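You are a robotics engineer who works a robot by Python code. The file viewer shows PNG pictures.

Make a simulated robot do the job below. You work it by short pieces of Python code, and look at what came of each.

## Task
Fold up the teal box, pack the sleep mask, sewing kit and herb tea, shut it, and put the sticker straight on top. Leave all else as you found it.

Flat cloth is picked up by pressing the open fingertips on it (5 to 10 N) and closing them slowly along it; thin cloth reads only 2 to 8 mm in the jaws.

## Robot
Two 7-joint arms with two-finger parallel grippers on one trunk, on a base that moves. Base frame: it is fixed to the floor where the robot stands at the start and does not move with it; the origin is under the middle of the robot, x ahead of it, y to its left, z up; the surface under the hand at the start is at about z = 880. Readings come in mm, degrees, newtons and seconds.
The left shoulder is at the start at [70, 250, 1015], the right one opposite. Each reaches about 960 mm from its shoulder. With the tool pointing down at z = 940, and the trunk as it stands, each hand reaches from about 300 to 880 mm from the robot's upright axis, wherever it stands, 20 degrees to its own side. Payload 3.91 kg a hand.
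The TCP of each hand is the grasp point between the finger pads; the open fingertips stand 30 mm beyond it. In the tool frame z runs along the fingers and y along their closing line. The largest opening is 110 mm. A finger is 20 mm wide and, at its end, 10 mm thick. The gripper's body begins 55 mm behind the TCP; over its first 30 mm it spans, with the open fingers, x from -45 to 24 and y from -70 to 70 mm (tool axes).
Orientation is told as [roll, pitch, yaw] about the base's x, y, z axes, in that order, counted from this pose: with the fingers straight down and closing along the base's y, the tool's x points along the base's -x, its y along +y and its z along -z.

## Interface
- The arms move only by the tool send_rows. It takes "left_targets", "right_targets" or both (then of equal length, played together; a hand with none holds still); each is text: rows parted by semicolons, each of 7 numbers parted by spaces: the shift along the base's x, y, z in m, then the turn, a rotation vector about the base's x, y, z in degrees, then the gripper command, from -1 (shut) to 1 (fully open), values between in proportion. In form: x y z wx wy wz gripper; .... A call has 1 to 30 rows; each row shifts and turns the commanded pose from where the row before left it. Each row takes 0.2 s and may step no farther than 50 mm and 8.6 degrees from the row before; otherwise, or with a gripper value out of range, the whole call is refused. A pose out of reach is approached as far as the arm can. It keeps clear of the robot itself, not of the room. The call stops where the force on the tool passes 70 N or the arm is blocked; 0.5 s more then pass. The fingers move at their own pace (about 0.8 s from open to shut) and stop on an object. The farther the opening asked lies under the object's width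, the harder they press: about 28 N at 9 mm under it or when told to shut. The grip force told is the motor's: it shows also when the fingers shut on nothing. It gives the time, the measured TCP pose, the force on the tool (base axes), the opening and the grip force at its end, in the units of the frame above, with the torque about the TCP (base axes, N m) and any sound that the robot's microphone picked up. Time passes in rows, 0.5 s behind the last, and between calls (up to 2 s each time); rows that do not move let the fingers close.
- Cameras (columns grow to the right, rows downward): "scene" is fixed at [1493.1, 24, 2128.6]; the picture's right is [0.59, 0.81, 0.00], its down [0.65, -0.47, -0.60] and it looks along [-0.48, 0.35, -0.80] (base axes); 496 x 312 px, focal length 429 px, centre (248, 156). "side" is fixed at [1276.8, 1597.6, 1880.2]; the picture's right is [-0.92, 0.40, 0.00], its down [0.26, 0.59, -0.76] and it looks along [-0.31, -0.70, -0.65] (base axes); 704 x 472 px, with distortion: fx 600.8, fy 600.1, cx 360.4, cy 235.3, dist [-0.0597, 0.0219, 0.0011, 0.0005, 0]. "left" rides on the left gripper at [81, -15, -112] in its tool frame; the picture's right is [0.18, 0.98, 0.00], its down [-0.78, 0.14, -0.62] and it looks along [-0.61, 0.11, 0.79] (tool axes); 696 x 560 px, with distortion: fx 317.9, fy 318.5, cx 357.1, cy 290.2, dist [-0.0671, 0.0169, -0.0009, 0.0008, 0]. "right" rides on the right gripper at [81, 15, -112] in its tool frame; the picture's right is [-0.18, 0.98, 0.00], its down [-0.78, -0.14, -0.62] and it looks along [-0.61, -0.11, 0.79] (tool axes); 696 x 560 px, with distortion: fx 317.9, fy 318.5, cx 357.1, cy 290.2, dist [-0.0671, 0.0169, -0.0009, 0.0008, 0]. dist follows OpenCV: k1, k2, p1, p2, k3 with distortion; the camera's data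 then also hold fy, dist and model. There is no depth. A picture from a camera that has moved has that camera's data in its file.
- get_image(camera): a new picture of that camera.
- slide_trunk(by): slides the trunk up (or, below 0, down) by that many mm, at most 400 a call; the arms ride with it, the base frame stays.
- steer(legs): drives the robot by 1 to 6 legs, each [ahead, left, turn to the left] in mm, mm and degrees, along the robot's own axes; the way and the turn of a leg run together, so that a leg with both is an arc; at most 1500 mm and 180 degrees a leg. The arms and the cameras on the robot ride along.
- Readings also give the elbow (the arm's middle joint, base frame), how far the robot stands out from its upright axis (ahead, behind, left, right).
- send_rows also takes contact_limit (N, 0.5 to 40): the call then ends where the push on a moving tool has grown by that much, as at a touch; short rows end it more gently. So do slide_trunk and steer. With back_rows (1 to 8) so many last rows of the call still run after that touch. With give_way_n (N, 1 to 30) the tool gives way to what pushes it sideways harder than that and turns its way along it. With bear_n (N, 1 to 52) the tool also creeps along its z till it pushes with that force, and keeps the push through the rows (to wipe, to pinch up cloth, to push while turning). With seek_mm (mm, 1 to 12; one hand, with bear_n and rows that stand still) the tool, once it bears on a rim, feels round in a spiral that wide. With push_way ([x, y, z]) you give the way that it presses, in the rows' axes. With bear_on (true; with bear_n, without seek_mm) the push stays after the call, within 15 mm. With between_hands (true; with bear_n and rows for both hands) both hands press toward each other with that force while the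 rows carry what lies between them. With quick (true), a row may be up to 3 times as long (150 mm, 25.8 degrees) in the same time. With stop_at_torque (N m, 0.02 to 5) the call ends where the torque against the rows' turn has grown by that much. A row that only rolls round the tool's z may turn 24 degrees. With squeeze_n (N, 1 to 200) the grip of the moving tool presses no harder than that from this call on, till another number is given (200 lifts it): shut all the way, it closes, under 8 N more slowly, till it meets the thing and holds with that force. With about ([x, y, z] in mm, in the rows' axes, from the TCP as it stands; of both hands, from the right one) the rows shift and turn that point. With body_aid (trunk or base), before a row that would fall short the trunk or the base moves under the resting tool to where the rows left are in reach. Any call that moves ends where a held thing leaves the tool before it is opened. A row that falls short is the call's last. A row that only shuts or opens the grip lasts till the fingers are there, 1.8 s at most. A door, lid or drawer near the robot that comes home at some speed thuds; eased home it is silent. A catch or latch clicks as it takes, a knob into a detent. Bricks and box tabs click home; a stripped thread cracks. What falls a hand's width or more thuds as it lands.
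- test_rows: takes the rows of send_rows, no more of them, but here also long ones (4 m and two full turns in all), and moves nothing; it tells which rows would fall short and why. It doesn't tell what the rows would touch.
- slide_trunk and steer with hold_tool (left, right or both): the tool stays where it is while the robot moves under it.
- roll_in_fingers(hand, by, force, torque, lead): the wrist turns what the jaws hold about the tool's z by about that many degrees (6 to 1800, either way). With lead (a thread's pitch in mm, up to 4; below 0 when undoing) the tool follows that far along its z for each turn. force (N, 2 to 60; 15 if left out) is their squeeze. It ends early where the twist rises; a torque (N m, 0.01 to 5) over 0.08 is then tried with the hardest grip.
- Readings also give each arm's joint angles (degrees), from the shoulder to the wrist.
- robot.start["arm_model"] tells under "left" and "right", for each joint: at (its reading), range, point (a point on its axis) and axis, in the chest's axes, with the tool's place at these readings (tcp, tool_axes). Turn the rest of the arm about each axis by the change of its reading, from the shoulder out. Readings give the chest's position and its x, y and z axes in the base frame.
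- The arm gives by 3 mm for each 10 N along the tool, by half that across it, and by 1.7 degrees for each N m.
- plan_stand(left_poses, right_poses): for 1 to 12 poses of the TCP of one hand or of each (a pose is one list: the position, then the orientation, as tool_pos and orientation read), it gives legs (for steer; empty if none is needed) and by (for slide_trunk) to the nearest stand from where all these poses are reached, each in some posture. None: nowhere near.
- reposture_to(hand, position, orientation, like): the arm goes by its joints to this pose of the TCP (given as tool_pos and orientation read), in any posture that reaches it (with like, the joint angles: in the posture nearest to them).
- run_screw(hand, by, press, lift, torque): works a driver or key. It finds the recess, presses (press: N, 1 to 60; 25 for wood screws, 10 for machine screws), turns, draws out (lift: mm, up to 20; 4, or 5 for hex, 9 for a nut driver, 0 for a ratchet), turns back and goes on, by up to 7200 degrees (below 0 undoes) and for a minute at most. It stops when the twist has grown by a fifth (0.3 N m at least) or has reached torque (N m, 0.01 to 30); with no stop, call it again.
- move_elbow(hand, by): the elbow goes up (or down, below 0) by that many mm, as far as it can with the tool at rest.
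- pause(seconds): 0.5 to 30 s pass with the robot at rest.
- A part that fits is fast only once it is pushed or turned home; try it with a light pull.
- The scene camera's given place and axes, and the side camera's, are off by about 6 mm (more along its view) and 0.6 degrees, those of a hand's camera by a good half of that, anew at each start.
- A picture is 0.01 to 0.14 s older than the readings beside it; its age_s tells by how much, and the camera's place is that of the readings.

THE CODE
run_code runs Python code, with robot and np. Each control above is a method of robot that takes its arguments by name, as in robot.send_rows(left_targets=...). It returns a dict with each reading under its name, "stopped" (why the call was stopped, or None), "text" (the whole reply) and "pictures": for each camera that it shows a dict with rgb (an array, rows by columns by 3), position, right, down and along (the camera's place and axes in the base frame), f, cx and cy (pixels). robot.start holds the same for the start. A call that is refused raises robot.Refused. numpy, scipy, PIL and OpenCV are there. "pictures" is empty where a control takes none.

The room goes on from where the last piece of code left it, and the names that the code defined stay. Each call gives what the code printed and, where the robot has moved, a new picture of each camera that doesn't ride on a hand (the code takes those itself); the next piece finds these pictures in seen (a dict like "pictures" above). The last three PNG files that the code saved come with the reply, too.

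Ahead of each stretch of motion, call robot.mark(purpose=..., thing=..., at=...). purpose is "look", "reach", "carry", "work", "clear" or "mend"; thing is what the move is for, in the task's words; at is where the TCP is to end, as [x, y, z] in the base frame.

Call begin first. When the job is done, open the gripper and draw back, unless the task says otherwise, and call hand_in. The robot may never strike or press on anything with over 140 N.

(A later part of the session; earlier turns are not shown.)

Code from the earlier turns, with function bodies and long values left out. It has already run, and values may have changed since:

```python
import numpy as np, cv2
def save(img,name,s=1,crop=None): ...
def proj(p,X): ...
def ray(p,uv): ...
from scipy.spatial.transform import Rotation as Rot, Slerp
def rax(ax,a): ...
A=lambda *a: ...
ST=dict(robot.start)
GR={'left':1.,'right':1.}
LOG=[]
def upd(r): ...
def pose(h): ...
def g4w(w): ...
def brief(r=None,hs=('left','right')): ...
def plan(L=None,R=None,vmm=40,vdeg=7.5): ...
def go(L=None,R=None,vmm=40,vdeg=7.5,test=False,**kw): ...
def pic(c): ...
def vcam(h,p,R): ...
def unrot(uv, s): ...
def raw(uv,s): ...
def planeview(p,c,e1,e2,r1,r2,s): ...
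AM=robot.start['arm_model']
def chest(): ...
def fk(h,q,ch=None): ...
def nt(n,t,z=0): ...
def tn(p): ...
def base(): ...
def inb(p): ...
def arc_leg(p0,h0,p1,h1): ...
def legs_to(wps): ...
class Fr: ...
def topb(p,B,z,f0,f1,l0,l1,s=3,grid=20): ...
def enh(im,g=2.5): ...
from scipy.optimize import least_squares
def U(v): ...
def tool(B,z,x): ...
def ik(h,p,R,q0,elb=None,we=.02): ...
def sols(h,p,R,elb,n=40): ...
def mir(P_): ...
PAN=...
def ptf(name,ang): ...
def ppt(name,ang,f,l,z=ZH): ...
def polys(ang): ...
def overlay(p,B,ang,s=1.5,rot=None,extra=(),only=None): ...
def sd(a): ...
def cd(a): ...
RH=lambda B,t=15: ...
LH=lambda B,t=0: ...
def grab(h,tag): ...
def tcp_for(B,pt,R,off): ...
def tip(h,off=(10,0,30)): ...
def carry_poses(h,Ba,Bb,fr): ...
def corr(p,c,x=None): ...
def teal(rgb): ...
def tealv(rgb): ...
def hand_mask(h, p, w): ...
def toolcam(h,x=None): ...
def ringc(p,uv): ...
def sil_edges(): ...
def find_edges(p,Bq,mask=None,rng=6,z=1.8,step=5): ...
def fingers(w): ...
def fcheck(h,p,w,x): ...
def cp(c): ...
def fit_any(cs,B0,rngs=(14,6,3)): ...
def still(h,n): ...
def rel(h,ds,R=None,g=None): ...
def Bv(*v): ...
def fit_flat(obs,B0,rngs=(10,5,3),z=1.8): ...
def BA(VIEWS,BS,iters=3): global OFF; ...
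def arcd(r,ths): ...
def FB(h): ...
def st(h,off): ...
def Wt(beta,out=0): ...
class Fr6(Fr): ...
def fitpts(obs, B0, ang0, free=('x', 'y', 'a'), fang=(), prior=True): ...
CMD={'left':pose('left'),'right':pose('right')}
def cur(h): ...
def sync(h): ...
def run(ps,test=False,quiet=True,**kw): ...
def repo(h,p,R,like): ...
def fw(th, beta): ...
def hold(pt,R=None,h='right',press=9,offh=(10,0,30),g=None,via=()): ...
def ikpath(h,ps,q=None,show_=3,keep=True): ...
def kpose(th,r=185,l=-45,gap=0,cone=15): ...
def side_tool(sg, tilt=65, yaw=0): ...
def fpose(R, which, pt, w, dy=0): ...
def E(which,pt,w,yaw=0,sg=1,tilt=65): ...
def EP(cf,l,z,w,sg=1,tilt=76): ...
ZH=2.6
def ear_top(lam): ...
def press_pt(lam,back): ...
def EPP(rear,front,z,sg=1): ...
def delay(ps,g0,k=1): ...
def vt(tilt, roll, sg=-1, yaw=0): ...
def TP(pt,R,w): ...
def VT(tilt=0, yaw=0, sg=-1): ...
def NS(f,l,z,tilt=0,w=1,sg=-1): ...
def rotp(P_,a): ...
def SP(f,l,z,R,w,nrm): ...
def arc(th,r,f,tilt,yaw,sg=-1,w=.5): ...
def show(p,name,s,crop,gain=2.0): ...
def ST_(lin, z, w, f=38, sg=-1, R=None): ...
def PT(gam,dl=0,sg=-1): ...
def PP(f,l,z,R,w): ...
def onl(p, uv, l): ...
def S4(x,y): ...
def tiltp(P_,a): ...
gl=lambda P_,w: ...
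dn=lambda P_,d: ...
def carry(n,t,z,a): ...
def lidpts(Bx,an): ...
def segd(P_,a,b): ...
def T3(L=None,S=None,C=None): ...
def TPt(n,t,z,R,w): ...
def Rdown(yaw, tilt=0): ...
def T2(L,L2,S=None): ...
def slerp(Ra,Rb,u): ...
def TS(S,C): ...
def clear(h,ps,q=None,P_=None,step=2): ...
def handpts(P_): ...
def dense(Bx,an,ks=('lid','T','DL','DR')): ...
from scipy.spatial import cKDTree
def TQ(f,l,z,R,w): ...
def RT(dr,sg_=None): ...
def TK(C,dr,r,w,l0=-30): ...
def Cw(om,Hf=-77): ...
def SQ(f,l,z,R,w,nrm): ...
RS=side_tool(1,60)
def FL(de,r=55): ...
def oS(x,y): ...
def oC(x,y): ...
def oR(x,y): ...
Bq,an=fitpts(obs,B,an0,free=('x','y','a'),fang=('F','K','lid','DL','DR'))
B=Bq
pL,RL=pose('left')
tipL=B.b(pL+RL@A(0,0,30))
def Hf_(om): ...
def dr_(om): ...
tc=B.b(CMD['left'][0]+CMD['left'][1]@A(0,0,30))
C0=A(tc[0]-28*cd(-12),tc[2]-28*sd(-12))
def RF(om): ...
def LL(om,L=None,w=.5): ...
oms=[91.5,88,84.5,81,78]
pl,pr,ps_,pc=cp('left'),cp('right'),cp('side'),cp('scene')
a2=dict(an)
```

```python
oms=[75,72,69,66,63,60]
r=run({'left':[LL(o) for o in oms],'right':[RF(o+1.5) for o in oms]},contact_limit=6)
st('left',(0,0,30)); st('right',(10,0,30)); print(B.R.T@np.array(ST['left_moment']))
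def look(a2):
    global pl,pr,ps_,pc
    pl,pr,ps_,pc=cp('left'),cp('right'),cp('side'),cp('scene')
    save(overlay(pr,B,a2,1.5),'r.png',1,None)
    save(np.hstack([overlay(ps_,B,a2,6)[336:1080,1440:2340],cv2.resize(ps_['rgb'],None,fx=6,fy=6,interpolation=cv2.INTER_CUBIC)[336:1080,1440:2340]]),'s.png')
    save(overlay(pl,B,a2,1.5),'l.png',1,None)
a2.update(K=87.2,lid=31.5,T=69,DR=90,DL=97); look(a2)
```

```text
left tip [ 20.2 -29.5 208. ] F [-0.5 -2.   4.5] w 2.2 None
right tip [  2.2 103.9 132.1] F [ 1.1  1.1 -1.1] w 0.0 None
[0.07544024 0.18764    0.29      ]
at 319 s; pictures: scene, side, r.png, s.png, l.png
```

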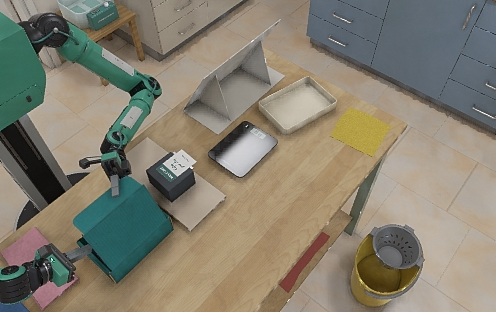

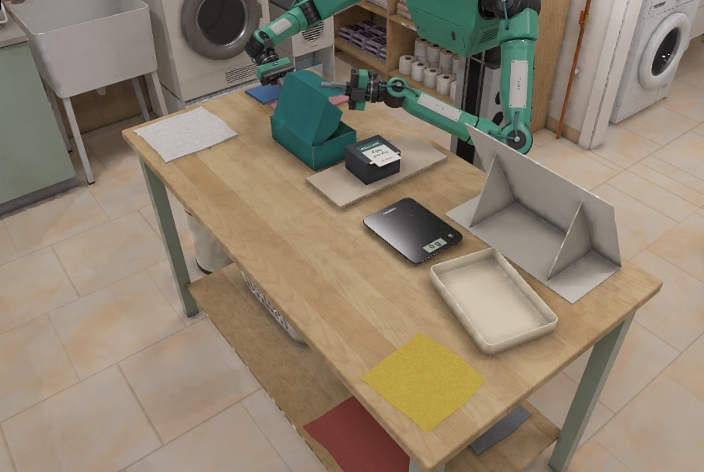

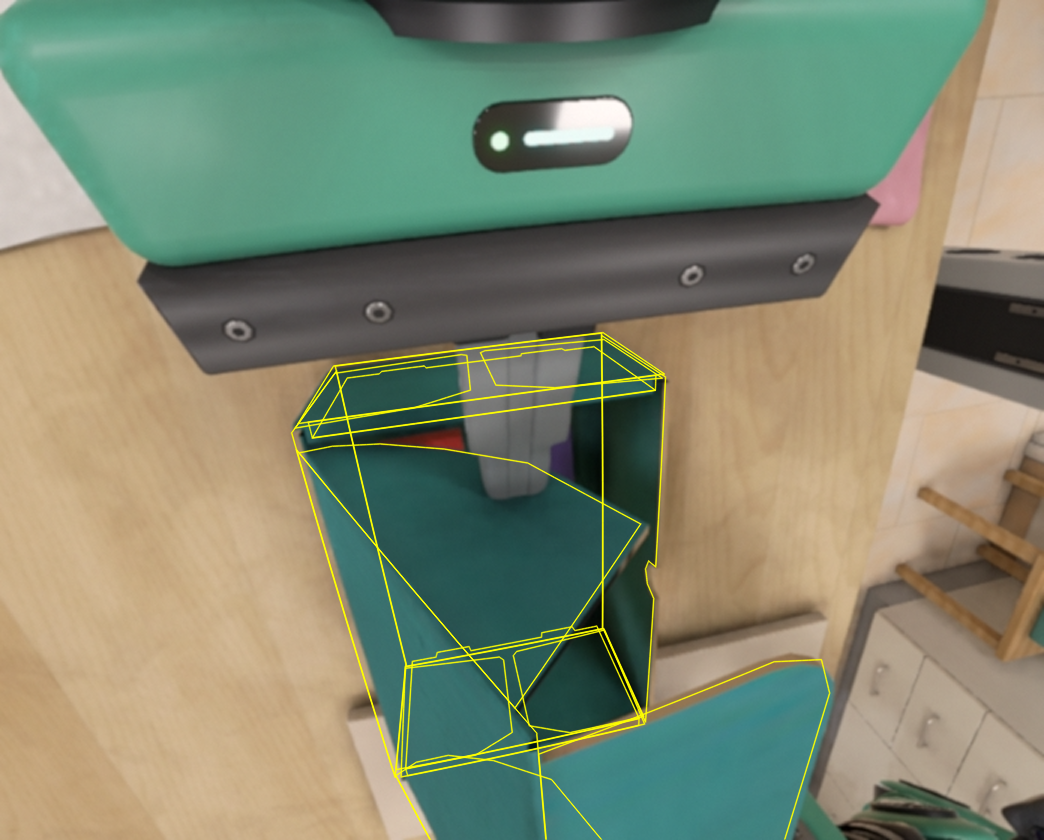

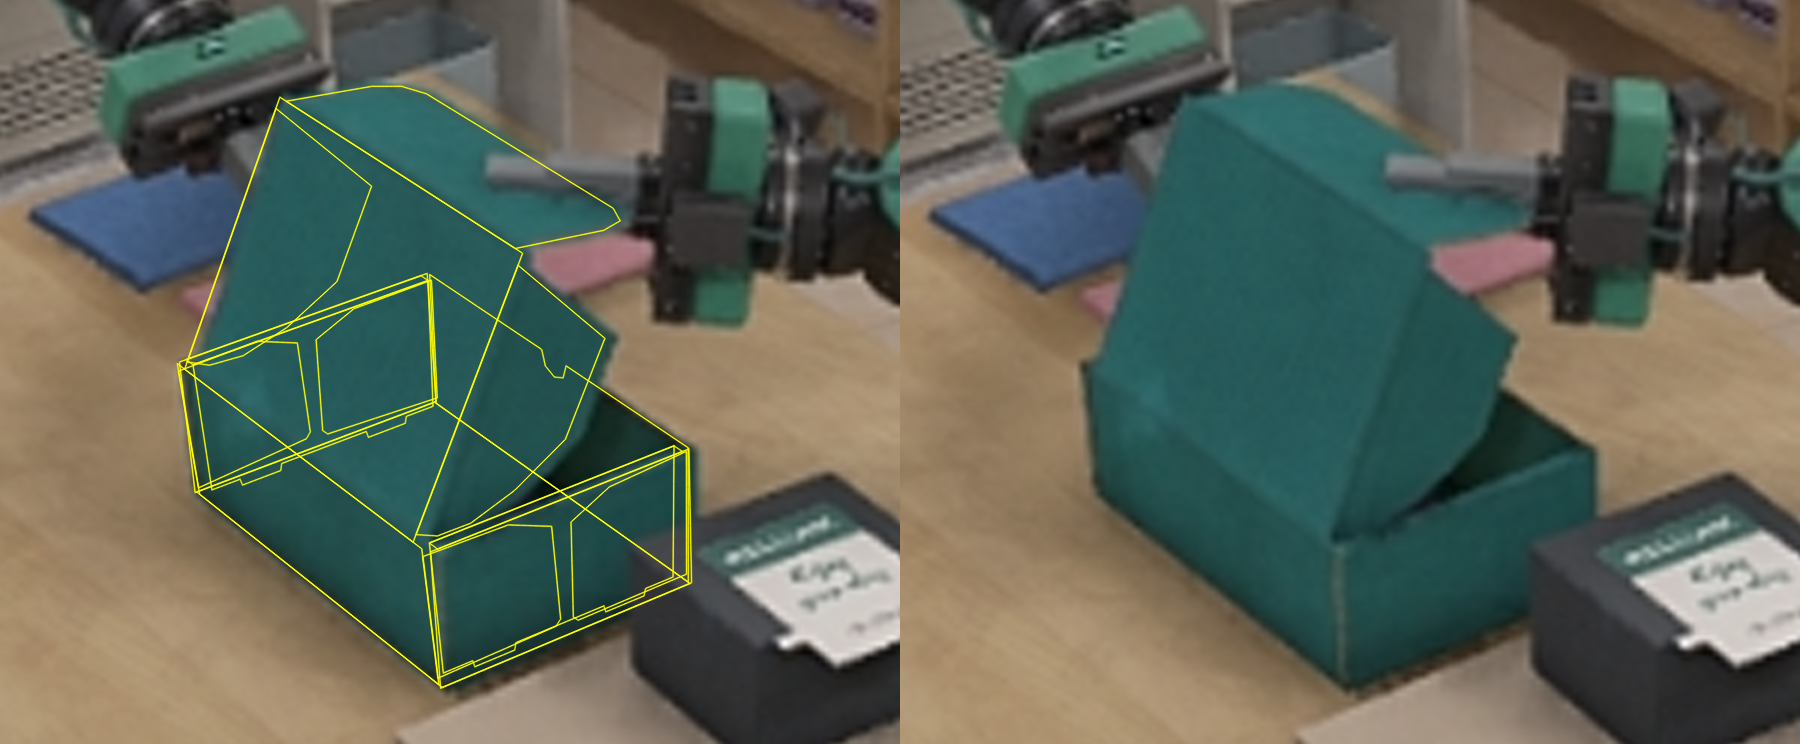

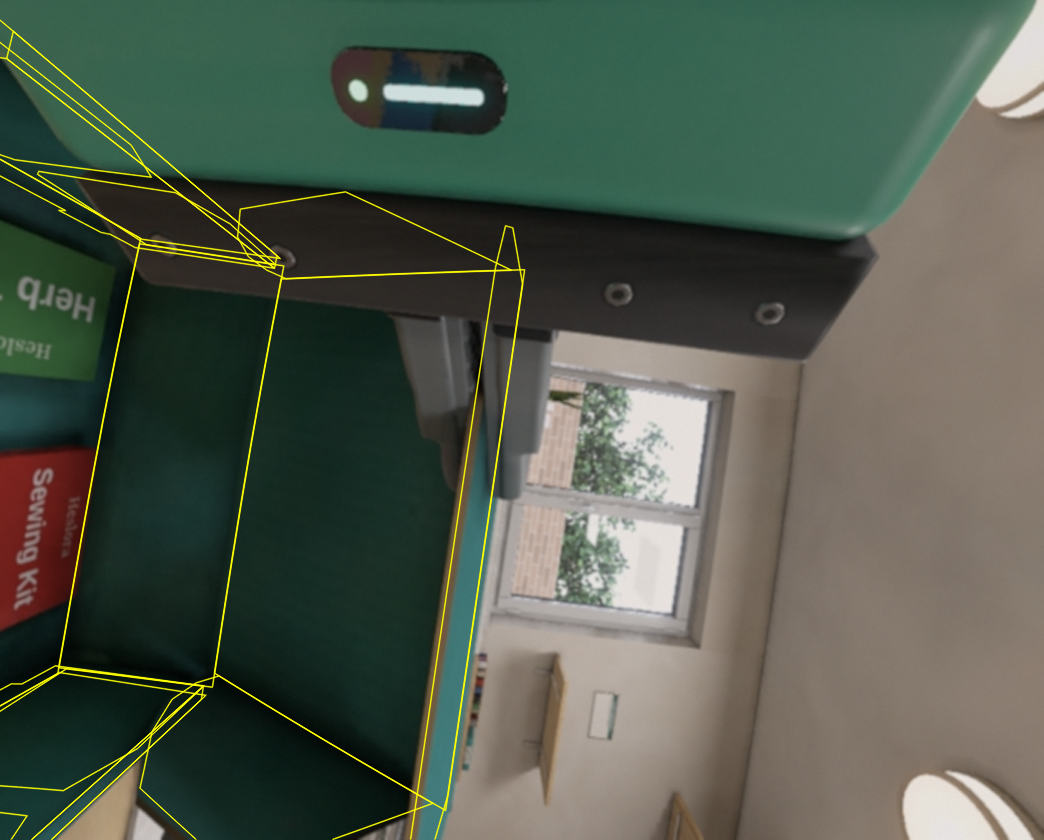

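```python
def avg(c,n=6):
    p=cp(c); im=np.mean([p['rgb'].astype(float)]+[cp(c)['rgb'].astype(float) for i in range(n-1)],0); p=dict(p); p['rgb']=im.round().astype(np.uint8); p['f32']=im; return p
def zoom(p,box,s,gain=2.2,mul=1.6):
    x0,y0,x1,y1=box; im=p.get('f32',p['rgb'].astype(float)); 
    if p['f']<400: im=im[::-1,::-1]
    im=cv2.resize(im[y0:y1,x0:x1].astype(np.float32),None,fx=s,fy=s,interpolation=cv2.INTER_CUBIC)
    return np.clip(255*np.clip(im*mul/255,0,1)**(1/gain),0,255).astype(np.uint8)
ps_=avg('side'); pc=avg('scene')
save(zoom(ps_,(295,90,365,175),12,1.0,2.2),'s.png')
save(zoom(pc,(120,170,190,240),14,1.0,2.0),'c.png')
print(ST['t'])
```

```text
318.6
at 319 s; pictures: s.png, c.png
```

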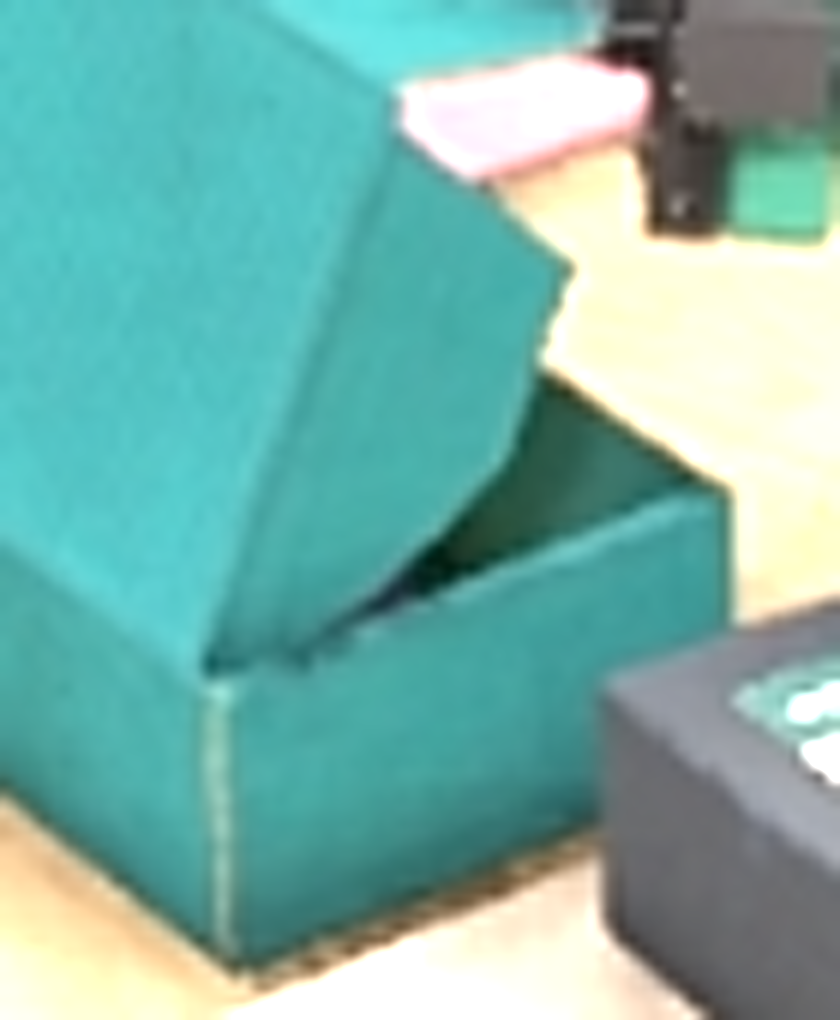

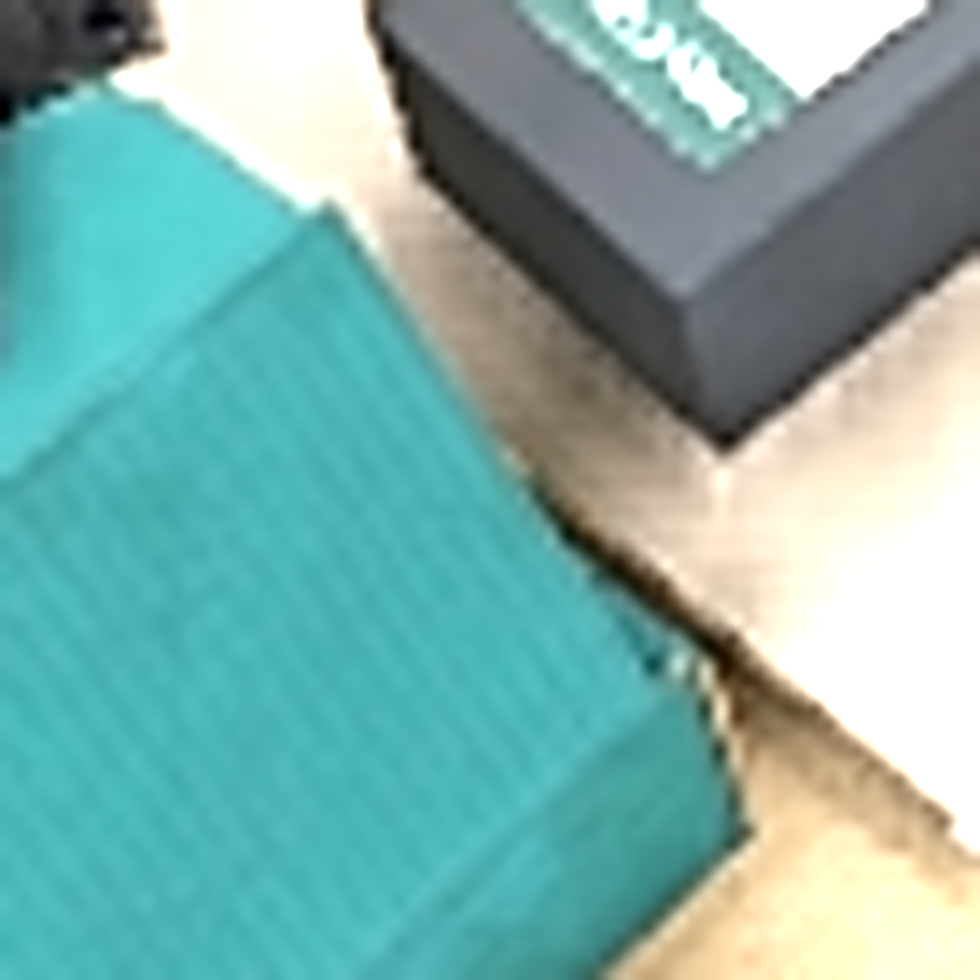

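```python
pr=avg('right',3); pl=avg('left',3)
save(zoom(pr,(180,210,580,560),3,1.6,1.5),'r.png')
save(zoom(pl,(0,100,400,560),2.5,2.0,2.0),'l.png')
save(zoom(ps_,(262,62,372,178),9,1.0,1.7),'s.png')
```

```text
at 319 s; pictures: r.png, l.png, s.png
```

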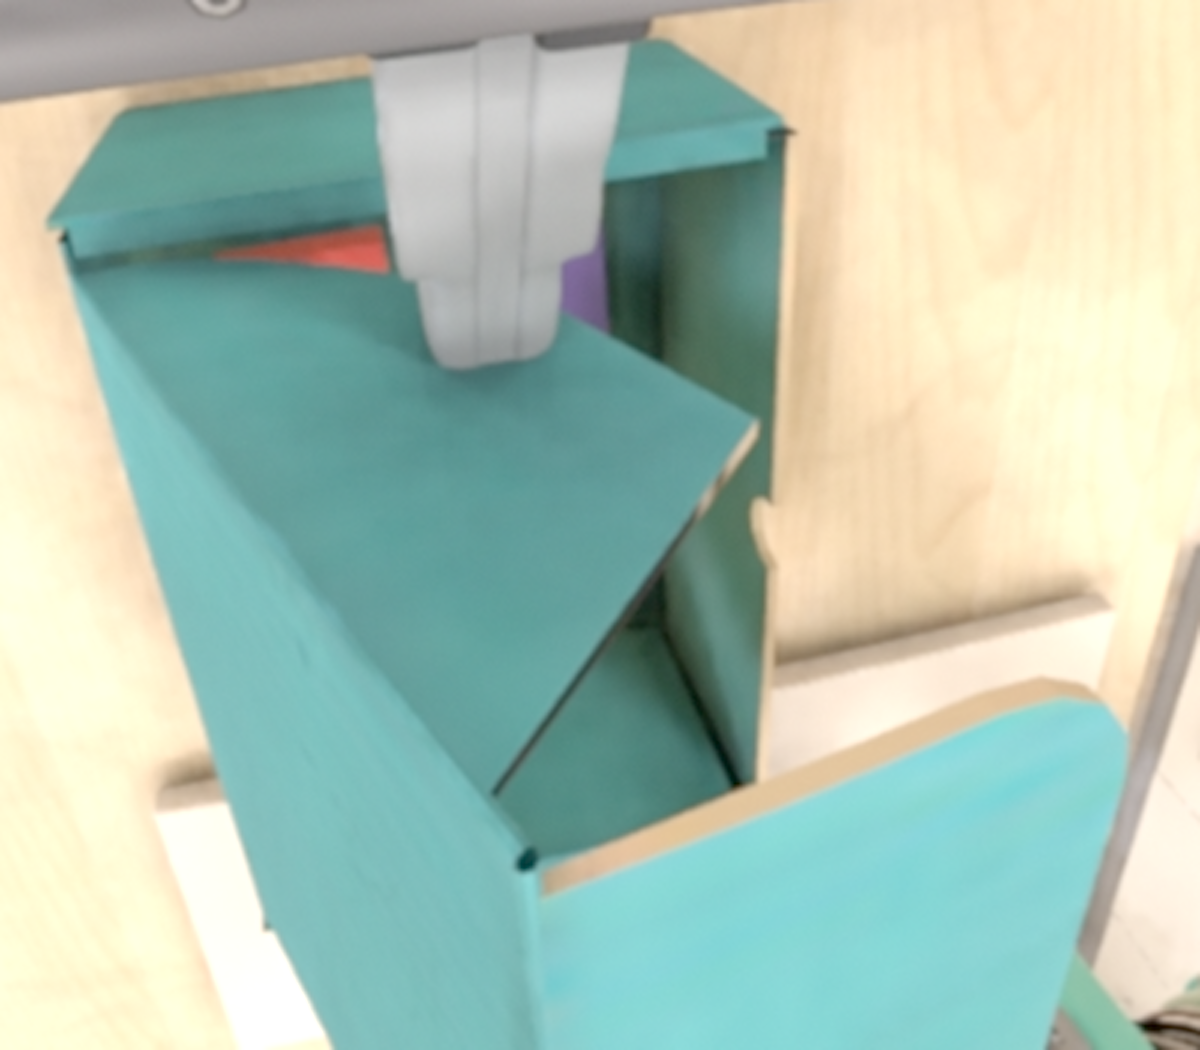

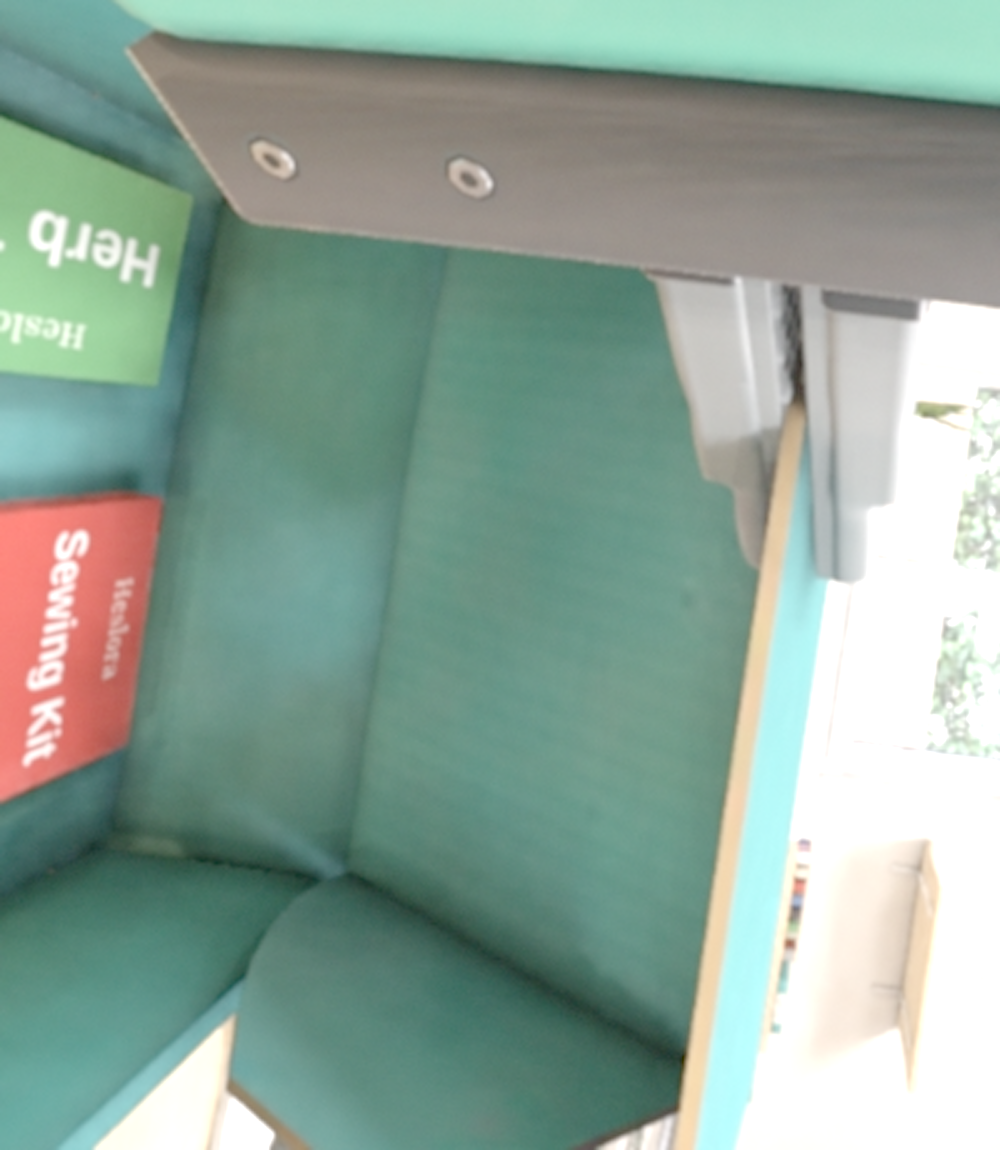

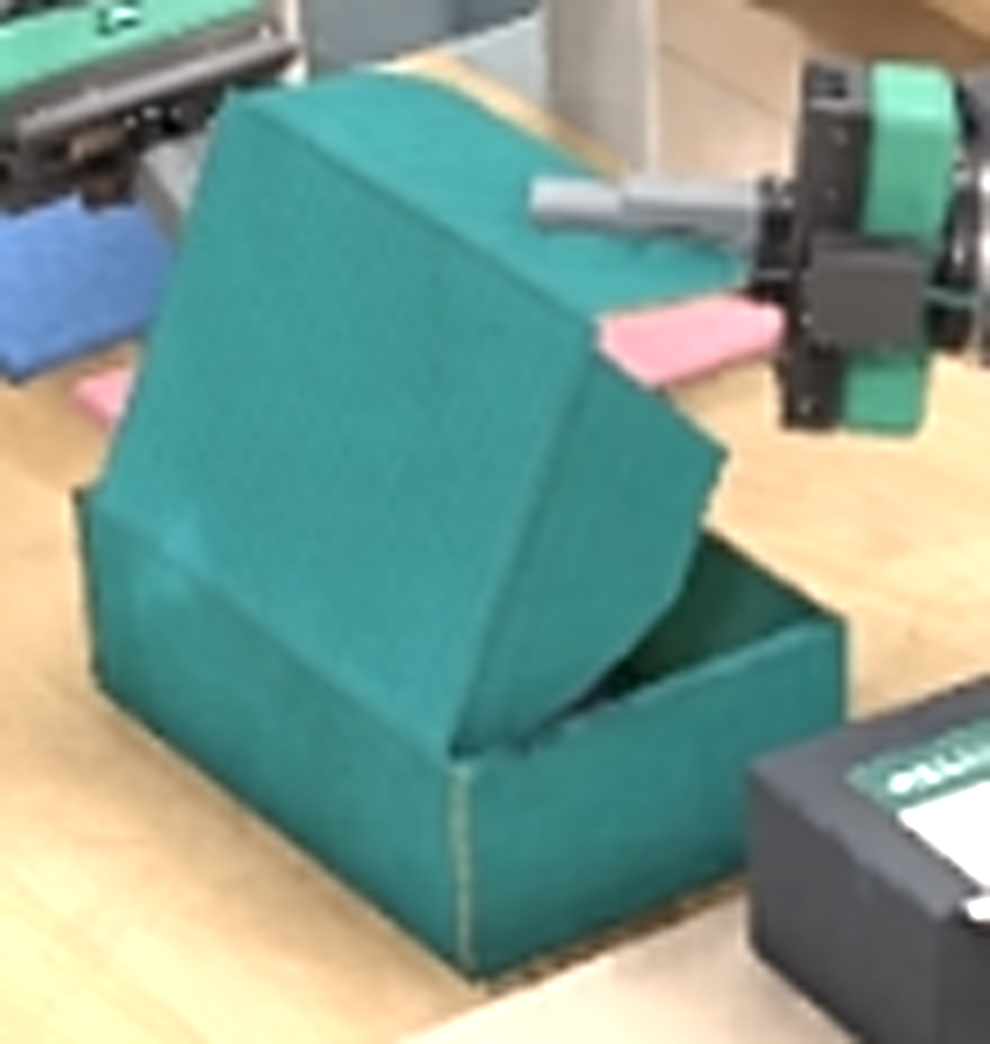

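```python
def zpt(p,box,s,uv):
    u=(np.array(uv,float)+.5)/s-.5+A(box[0],box[1])
    return A(695,559)-u if p['f']<400 else u
def fit2(obs,B0,ang0,free=('x','y','a'),fang=()):
    base0=dict(x=B0.o[0],y=B0.o[1],z=B0.o[2],a=B0.a,pitch=0,roll=0)
    x0=np.array([base0[k] for k in free]+[ang0.get(k,0) for k in fang],float)
    def un(x):
        d=dict(base0); d.update(zip(free,x)); an_=dict(ang0); an_.update(zip(fang,x[len(free):]))
        return Fr6([d['x'],d['y'],d['z']],d['a'],d['pitch'],d['roll']),an_
    def f(x):
        Bq,an_=un(x); return np.r_[np.concatenate([(proj(p,Bq.w(ppt(pn,an_,f_,l_,z_)))-u)*w for p,u,pn,f_,l_,z_,w in obs]),(x-x0)*.01]
    s=least_squares(f,x0); Bq,an_=un(s.x)
    print('pose',Bq.o.round(1),round(Bq.a,2),'pitch',round(Bq.pitch,1),'roll',round(Bq.roll,1),'in B',B.b(Bq.o).round(1),{k:round(float(an_[k]),1) for k in fang},'\nres',(s.fun[:2*len(obs)].reshape(-1,2)/np.array([o[6] for o in obs])[:,None]).round(1).tolist()); return Bq,an_
R_=lambda u:zpt(pr,(180,210),3,u); S_=lambda u:zpt(ps_,(262,62),9,u); L_=lambda u:zpt(pl,(0,100),2.5,u)
obsR=[(pr,R_((48,218)),'OL',-77,196,.4,1),(pr,R_((124,110)),'OL',-77,117.5,.4,1),(pr,R_((668,40)),'OL',77,117.5,.4,1),(pr,R_((784,118)),'OL',77,196,.4,1),
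 (pr,R_((790,132)),'F',154.3,116,1.5,1),(pr,R_((765,500)),'F',154.3,11,1.5,1),(pr,R_((772,566)),'F',154.3,-11,1.5,1),(pr,R_((58,234)),'K',-156,114.5,1.5,1),(pr,R_((266,926)),'K',-156,-114.5,.4,1),
 (pr,R_((757,426)),'DL',-273,175,1.5,1),(pr,R_((528,858)),'lid',-304,107,2.6,.5),(pr,R_((495,795)),'DL',-298,107,1.5,.5),(pr,R_((545,897)),'T',-304,101,.4,.5),(pl,L_((345,873)),'lid',-156,107,2.6,1),(pl,L_((228,1088)),'DL',-220,175,2.6,1)]
obsS=[(ps_,S_(u),pn,f_,l_,z_,3) for u,pn,f_,l_,z_ in [((727,452),'DR',-273,-175,.4),((682,590),'DR',-220,-175,.4),((600,318),'lid',-304,-107,.4),((228,97),'lid',-304,107,.4),((847,620),'OR',77,-196,.4),((470,762),'OR',-77,-196,.4),((477,985),'OR',-77,-117.5,.4),((97,683),'K',-76,114.5,.4),((75,492),'OL',-77,196,.4)]]
Bn,a3=fit2(obsR+obsS,B,a2,fang=('F','K','lid','DL','DR'))
for d in (a3['DR'],80,85,90):
    a4=dict(a3,DR=d); print(d,[ppt('DR',a4,f_,l_,.4).round(1).tolist() for f_,l_ in [(-161,-120),(-170,-137),(-190,-156),(-220,-175)]], ((proj(ps_,Bn.w(ppt('DR',a4,-273,-175,.4)))-A(262,62)+.5)*9-.5).round(),((proj(ps_,Bn.w(ppt('DR',a4,-220,-175,.4)))-A(262,62)+.5)*9-.5).round())
print(polys(a3)['SR'].round(1), ppt('SR',a3,0,-200,.4))
```

```text
pose [774.9  63.5 880. ] 194.16 pitch 0 roll 0 in B [ 1.2 -1.3  0. ] {'F': 90.1, 'K': 90.0, 'lid': 27.4, 'DL': 95.7, 'DR': 88.1} 
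res [[-1.9, 0.1], [-0.3, 2.5], [1.3, 3.8], [-1.0, 2.9], [1.4, 2.3], [-2.4, -1.2], [0.9, -0.3], [-0.0, -3.5], [-0.1, -0.1], [-2.1, 4.0], [-6.1, -1.7], [-2.6, -2.4], [-4.7, -11.1], [-2.8, 1.4], [-0.9, 3.6], [0.4, -0.5], [-0.8, 1.1], [-0.9, -0.0], [-0.9, -1.2], [-0.1, -0.1], [-0.8, 1.6], [0.0, -0.5], [0.1, 1.0], [-0.6, -0.3]]
88.06072430555737 [[-62.2, -109.6, 81.1], [-43.0, -110.2, 81.3], [-16.9, -110.9, 90.3], [13.8, -111.5, 108.1]] [731. 447.] [675. 600.]
80 [[-62.7, -111.4, 81.3], [-43.7, -114.4, 81.6], [-17.8, -117.7, 90.7], [12.6, -121.0, 108.7]] [746. 458.] [689. 611.]
85 [[-62.4, -110.3, 81.2], [-43.2, -111.8, 81.3], [-17.2, -113.5, 90.4], [13.5, -115.1, 108.3]] [737. 451.] [680. 604.]
90 [[-62.1, -109.2, 81.1], [-42.9, -109.2, 81.2], [-16.8, -109.2, 90.2], [13.9, -109.2, 108.1]] [727. 444.] [671. 597.]
[[  73.  -117.5   81.1]
 [  73.  -110.5   81.1]
 [ -73.  -110.5   81.1]
 [ -73.  -117.5   81.1]] [   0.  -113.5   83.3]
at 319 s; pictures: none, as the robot has not moved
```

```python
r=upd(robot.pause(seconds=1.0)); print(r['text'][-600:])
print('L',FB('left'),B.R.T@np.array(ST['left_moment']),'R',FB('right'))
def onplane(p,uv,P0_,nrm):
    t,v=ray(p,np.atleast_2d(uv)); return t+v*(((P0_-t)@nrm)/(v@nrm))[:,None]
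Rf,tf=ptf('DL',a3); P0_=Bn.w(ppt('DL',a3,-200,130,2.6)); nrm=Bn.R@Rf[:,2]
print(Bn.b(onplane(pl,[L_(u) for u in [(345,873),(320,882),(290,905),(265,935),(248,970),(238,1020),(228,1088)]],P0_,nrm)).round(1))
for l_ in (108.3,110.4): print(l_,Bn.b(onplane(pl,[L_(u) for u in [(245,978),(150,1066),(60,1150),(320,878),(105,848)]],Bn.w((0,l_,0)),Bn.R[:,1])).round(1))
print(Bn.b(onplane(pl,[L_(u) for u in [(235,1015),(92,1150)]],Bn.w((0,119,0)),Bn.R[:,1])).round(1))
save(zoom(pl,(0,400,200,560),6,2.0,2.0),'l.png')
```

```text
.8, 1018.6]
right_orientation: [0.1, 60.0, -76.1]
right_wrist_force: [0.9, -2.2, -0.5]
right_mean force: [0.82, -1.81, -0.65]
right_moment: [-0.07, -0.02, -0.04]
right_width: 0.0
right_grip_force: 21.6
right_joint angles: [52.7, 40.7, -54.6, 86.0, 114.0, -63.8, 114.7]
right_elbow: [586.4, -494.5, 1087.1]
trunk travel left (down, up): [-702.0, 238.0]
robot x, y, heading: [150.0, -90.4, 14.1]
stands out: [699.0, 290.0, 524.0, 586.0]
chest position: [153.3, -89.1, 1266.5]
chest axes: [[0.9706, 0.2405, -0.0033], [-0.2405, 0.9706, 0.0004], [0.0033, 0.0004, 1.0]]
stops so far: 1, the hardest at 88 N
L [ 0.9 -1.8  4.7] [0.04346266 0.22607741 0.29      ] R [-0.4  2.3 -0.5]
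[[-73.1 106.7  82. ]
 [-65.2 105.9  78.8]
 [-50.3 104.6  79.2]
 [-34.6 103.4  82.6]
 [-19.8 102.3  88.4]
 [ -2.8 101.3  98.1]
 [ 15.8 100.2 109.4]]
108.3 [[-25.1 108.3  84.7]
 [  3.8 108.3  85. ]
 [ 23.5 108.3  85.3]
 [-71.2 108.3  75.5]
 [-69.3 108.3   9.2]]
110.4 [[-28.  110.4  83. ]
 [  1.3 110.4  83.3]
 [ 21.4 110.4  83.6]
 [-74.7 110.4  73.6]
 [-72.8 110.4   6.4]]
[[-26.7 119.   82.7]
 [ 11.9 119.   82.2]]
at 320 s; pictures: scene, side, l.png
```

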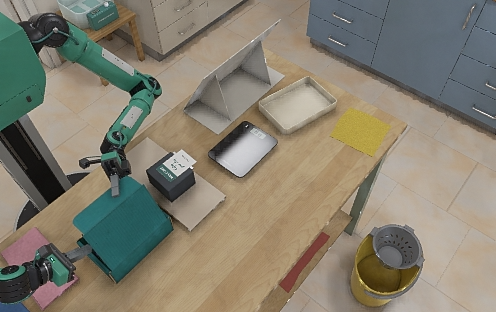

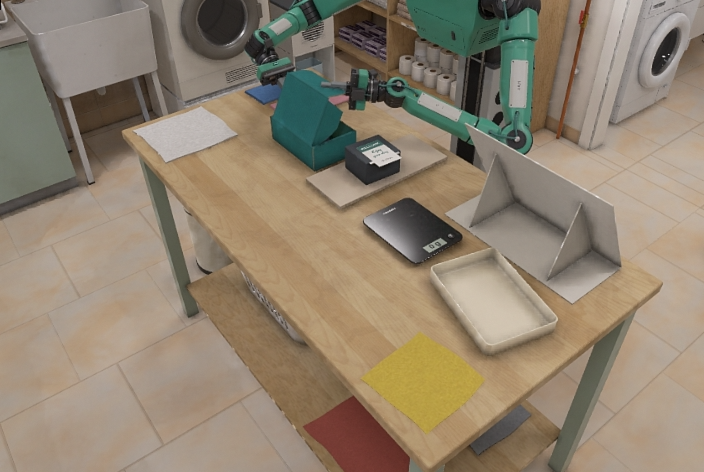

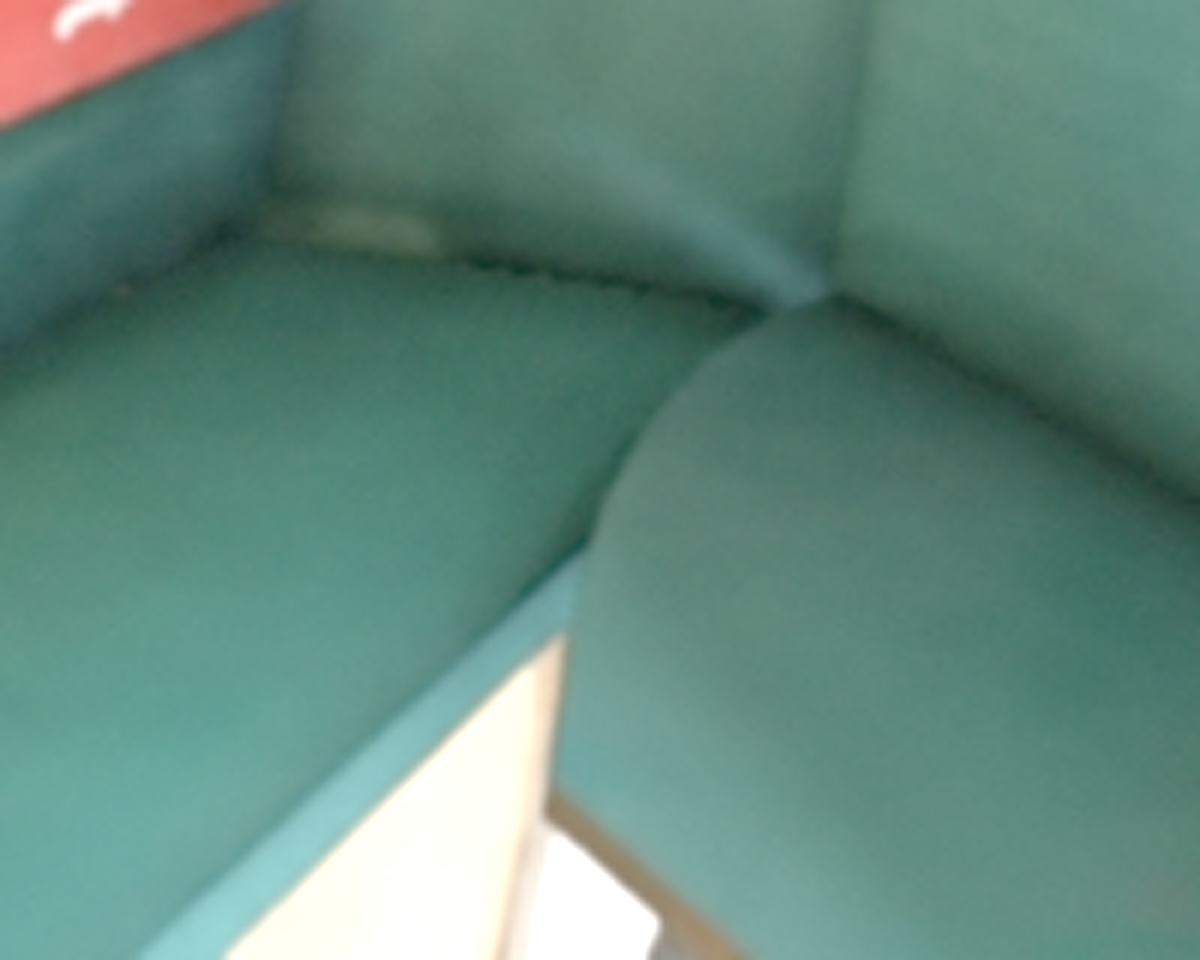

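```python
print(ST['left_mean force'])
B=Fr([775.5,63.1,880],193.8)
def boxpts(x0,x1,y0,y1,z0,z1,s=6):
    g=[np.linspace(a,b,max(2,int(np.ceil((b-a)/s))+1)) for a,b in((x0,x1),(y0,y1),(z0,z1))]
    P_=np.array(np.meshgrid(*g,indexing='ij')).reshape(3,-1).T
    m=(np.isclose(P_[:,0],x0)|np.isclose(P_[:,0],x1)|np.isclose(P_[:,1],y0)|np.isclose(P_[:,1],y1)|np.isclose(P_[:,2],z0)|np.isclose(P_[:,2],z1)); return P_[m]
def hd(P_,h='right',fing=True):
    w=(P_[2]+1)*55; sy=1 if h=='right' else -1
    L=[boxpts(-24,24,-67,67,-95,-55),boxpts(-45,-24,-22,22,-95,-58),boxpts(62,104,sy*15-22,sy*15+22,-140,-98),boxpts(-42,42,-42,42,-170,-95,10)]
    if fing:
        for s_ in(1,-1):
            for (z0,z1,t_) in((0,30,10.5),(-55,0,14.5)):
                a,b=sorted((s_*w/2,s_*(w/2+t_))); L.append(boxpts(-10,10,a,b,z0,z1,4))
    return P_[0]+np.concatenate(L)@P_[1].T
def touchP(P,n_,R,w):
    # fingertip's leading corner at P (B coords) on a face with outward normal n_
    Rb=B.R.T@R; cs=np.array([A(a*9.3,b*(9.8+w/2),29.5) for a in(1,-1) for b in(1,-1)]); d=-(cs@Rb.T)@U(n_)
    wt=np.exp((d-d.max())/.7); c=(wt[:,None]*cs).sum(0)/wt.sum(); 
    ex=d.max()+(Rb@c)@U(n_)
    return (B.w(A(*P)+ex*U(n_))-R@c,R,g4w(w))
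def lidP(om,s,l,Hf=-76.5,d=0): return A(Hf+s*cd(om)-(2.2+d)*sd(om),l,82.5+s*sd(om)+(2.2+d)*cd(om)),A(-sd(om),0,cd(om))
def angs(om,tau,K=90): return dict(a3,K=K,lid=180-K-om,T=tau,DL=90,DR=90)
def RPf(tilt,b): return B.R@rax(A(0,1,0),-b)@B.R.T@side_tool(1,tilt)
for tilt,b in [(60,15),(50,15),(50,25),(45,20),(45,30),(40,20)]:
    R=RPf(tilt,b); P_=touchP(*lidP(36,42,25),R,.5); tr=cKDTree(dense(B,angs(36,50),('lid','T','DL','DR','OL','SL')))
    q,e=ik('right',P_[0],R,np.array(ST['right_joint angles'],float))
    print(tilt,b,(B.R.T@R)[:,2].round(2),'body',tr.query(hd(P_,fing=False))[0].min().round(),'q',q.round(),round(e,1),B.b(P_[0]).round())
print(B.b(tip('left',(0,0,30))).round(1),B.b(CMD['left'][0]+CMD['left'][1]@A(0,0,30)).round(1),np.degrees(Rot.from_matrix(B.R.T@CMD['left'][1]@RT(dr_(60)).T@B.R).as_rotvec()).round(2))
```

```text
[-0.81, 1.93, 5.08]
60 15 [ 0.13 -0.87 -0.48] body 9.0 q [ 61.  23. -59.  62. 116. -71. 121.] 0.0 [-59.  46. 128.]
50 15 [ 0.17 -0.77 -0.62] body 21.0 q [ 66.  21. -63.  62. 111. -75. 126.] 0.0 [-60.  42. 132.]
50 25 [ 0.27 -0.77 -0.58] body 29.0 q [ 67.  18. -63.  53. 115. -82. 128.] 0.0 [-64.  42. 128.]
45 20 [ 0.24 -0.71 -0.66] body 33.0 q [ 68.  18. -65.  56. 110. -81. 128.] 0.0 [-63.  39. 131.]
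45 30 [ 0.35 -0.71 -0.61] body 37.0 q [ 69.  14. -65.  46. 114. -89. 130.] 0.0 [-65.  39. 128.]
40 20 [ 0.26 -0.64 -0.72] body 39.0 q [ 70.  17. -67.  55. 108. -84. 129.] 0.0 [-63.  37. 132.]
[ 19.3 -28.9 208. ] [ 19.3 -27.8 206.1] [ 0.   -0.   -0.43]
at 320 s; pictures: none, as the robot has not moved
```

```python
def Hf_(om): return -76.8
def LL(om,L=147.0,w=.5): return TK((Hf_(om)+L*cd(om),82.4+L*sd(om)),dr_(om),28,w,l0=-28.3)
RP=RPf(48,18)
omL=[59,56,53,50,47,44,41,38.5,36.8,36,36,36,36]
LP=[LL(o) for o in omL]
f0=[RF(o) for o in (59,56,53)]
c=B.b(f0[-1][0]+RS@A(0,0,30))
PT_=touchP(*lidP(36,42,25,d=-.3),RP,.5); ct=B.b(PT_[0]+RP@A(0,0,30)); print(c,ct)
rest=[TQ(c[0]-3,c[1]+12,c[2]+2,slerp(RS,RP,.1),.5),TQ(-14,127,131,slerp(RS,RP,.35),.5),TQ(-36,124,138,slerp(RS,RP,.6),.5),TQ(-52,104,142,slerp(RS,RP,.85),.5),TQ(-55,76,140,RP,.5),TQ(-54,50,134,RP,.5),TQ(ct[0]-5,ct[1]+4,ct[2]+8,RP,.5),TQ(ct[0]-2,ct[1]+1,ct[2]+3,RP,.5),PT_,PT_]
RPs=f0+rest
for o,P_ in zip(omL,RPs):
    tr=cKDTree(dense(B,angs(o+1,o+6),('lid','T','DL','OL','SL'))); print(o,tr.query(hd(P_))[0].min().round(1),end='; ')
run({'left':LP,'right':RPs},test=True)
```

```text
[ 13.04686799 107.80044323 114.61207458] [-55.22633631  18.40551304 111.87486184]
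59 0.4; 56 0.7; 53 0.7; 50 6.3; 47 13.2; 44 15.0; 41 16.7; 38.5 18.9; 36.8 15.3; 36 8.5; 36 3.4; 36 1.4; 36 1.4; 13 rows; every row is in reach
at 320 s; pictures: scene, side
```

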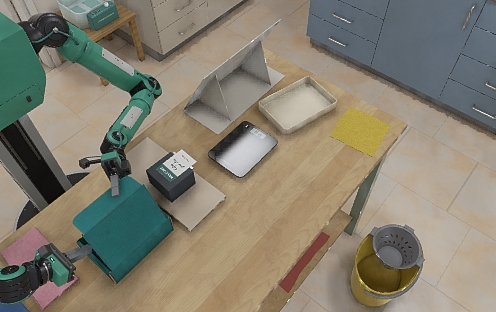

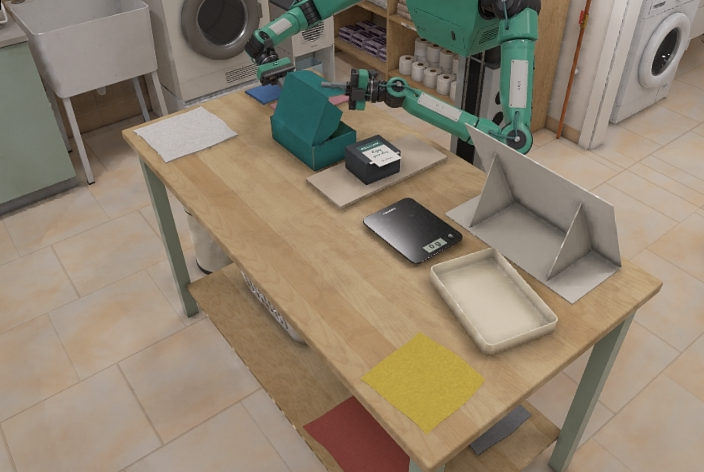

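```python
robot.mark(purpose='work',thing='lid of the teal box',at=LP[-1][0].round().tolist())
r=run({'left':LP,'right':RPs})
st('left',(0,0,30)); st('right',(0,0,30)); print(B.R.T@np.array(ST['left_moment']))
a2=angs(36.5,41); look(a2)
```

```text
left tip [ 71.7 -26.9 167.6] F [ 1.1 -0.4  3.6] w 2.2 None
right tip [-55.3  16.  113.4] F [-0.2  0.6 -0.2] w 0.0 None
[ 0.00170532  0.17463417 -0.14      ]
at 322 s; pictures: scene, side, r.png, s.png, l.png
```

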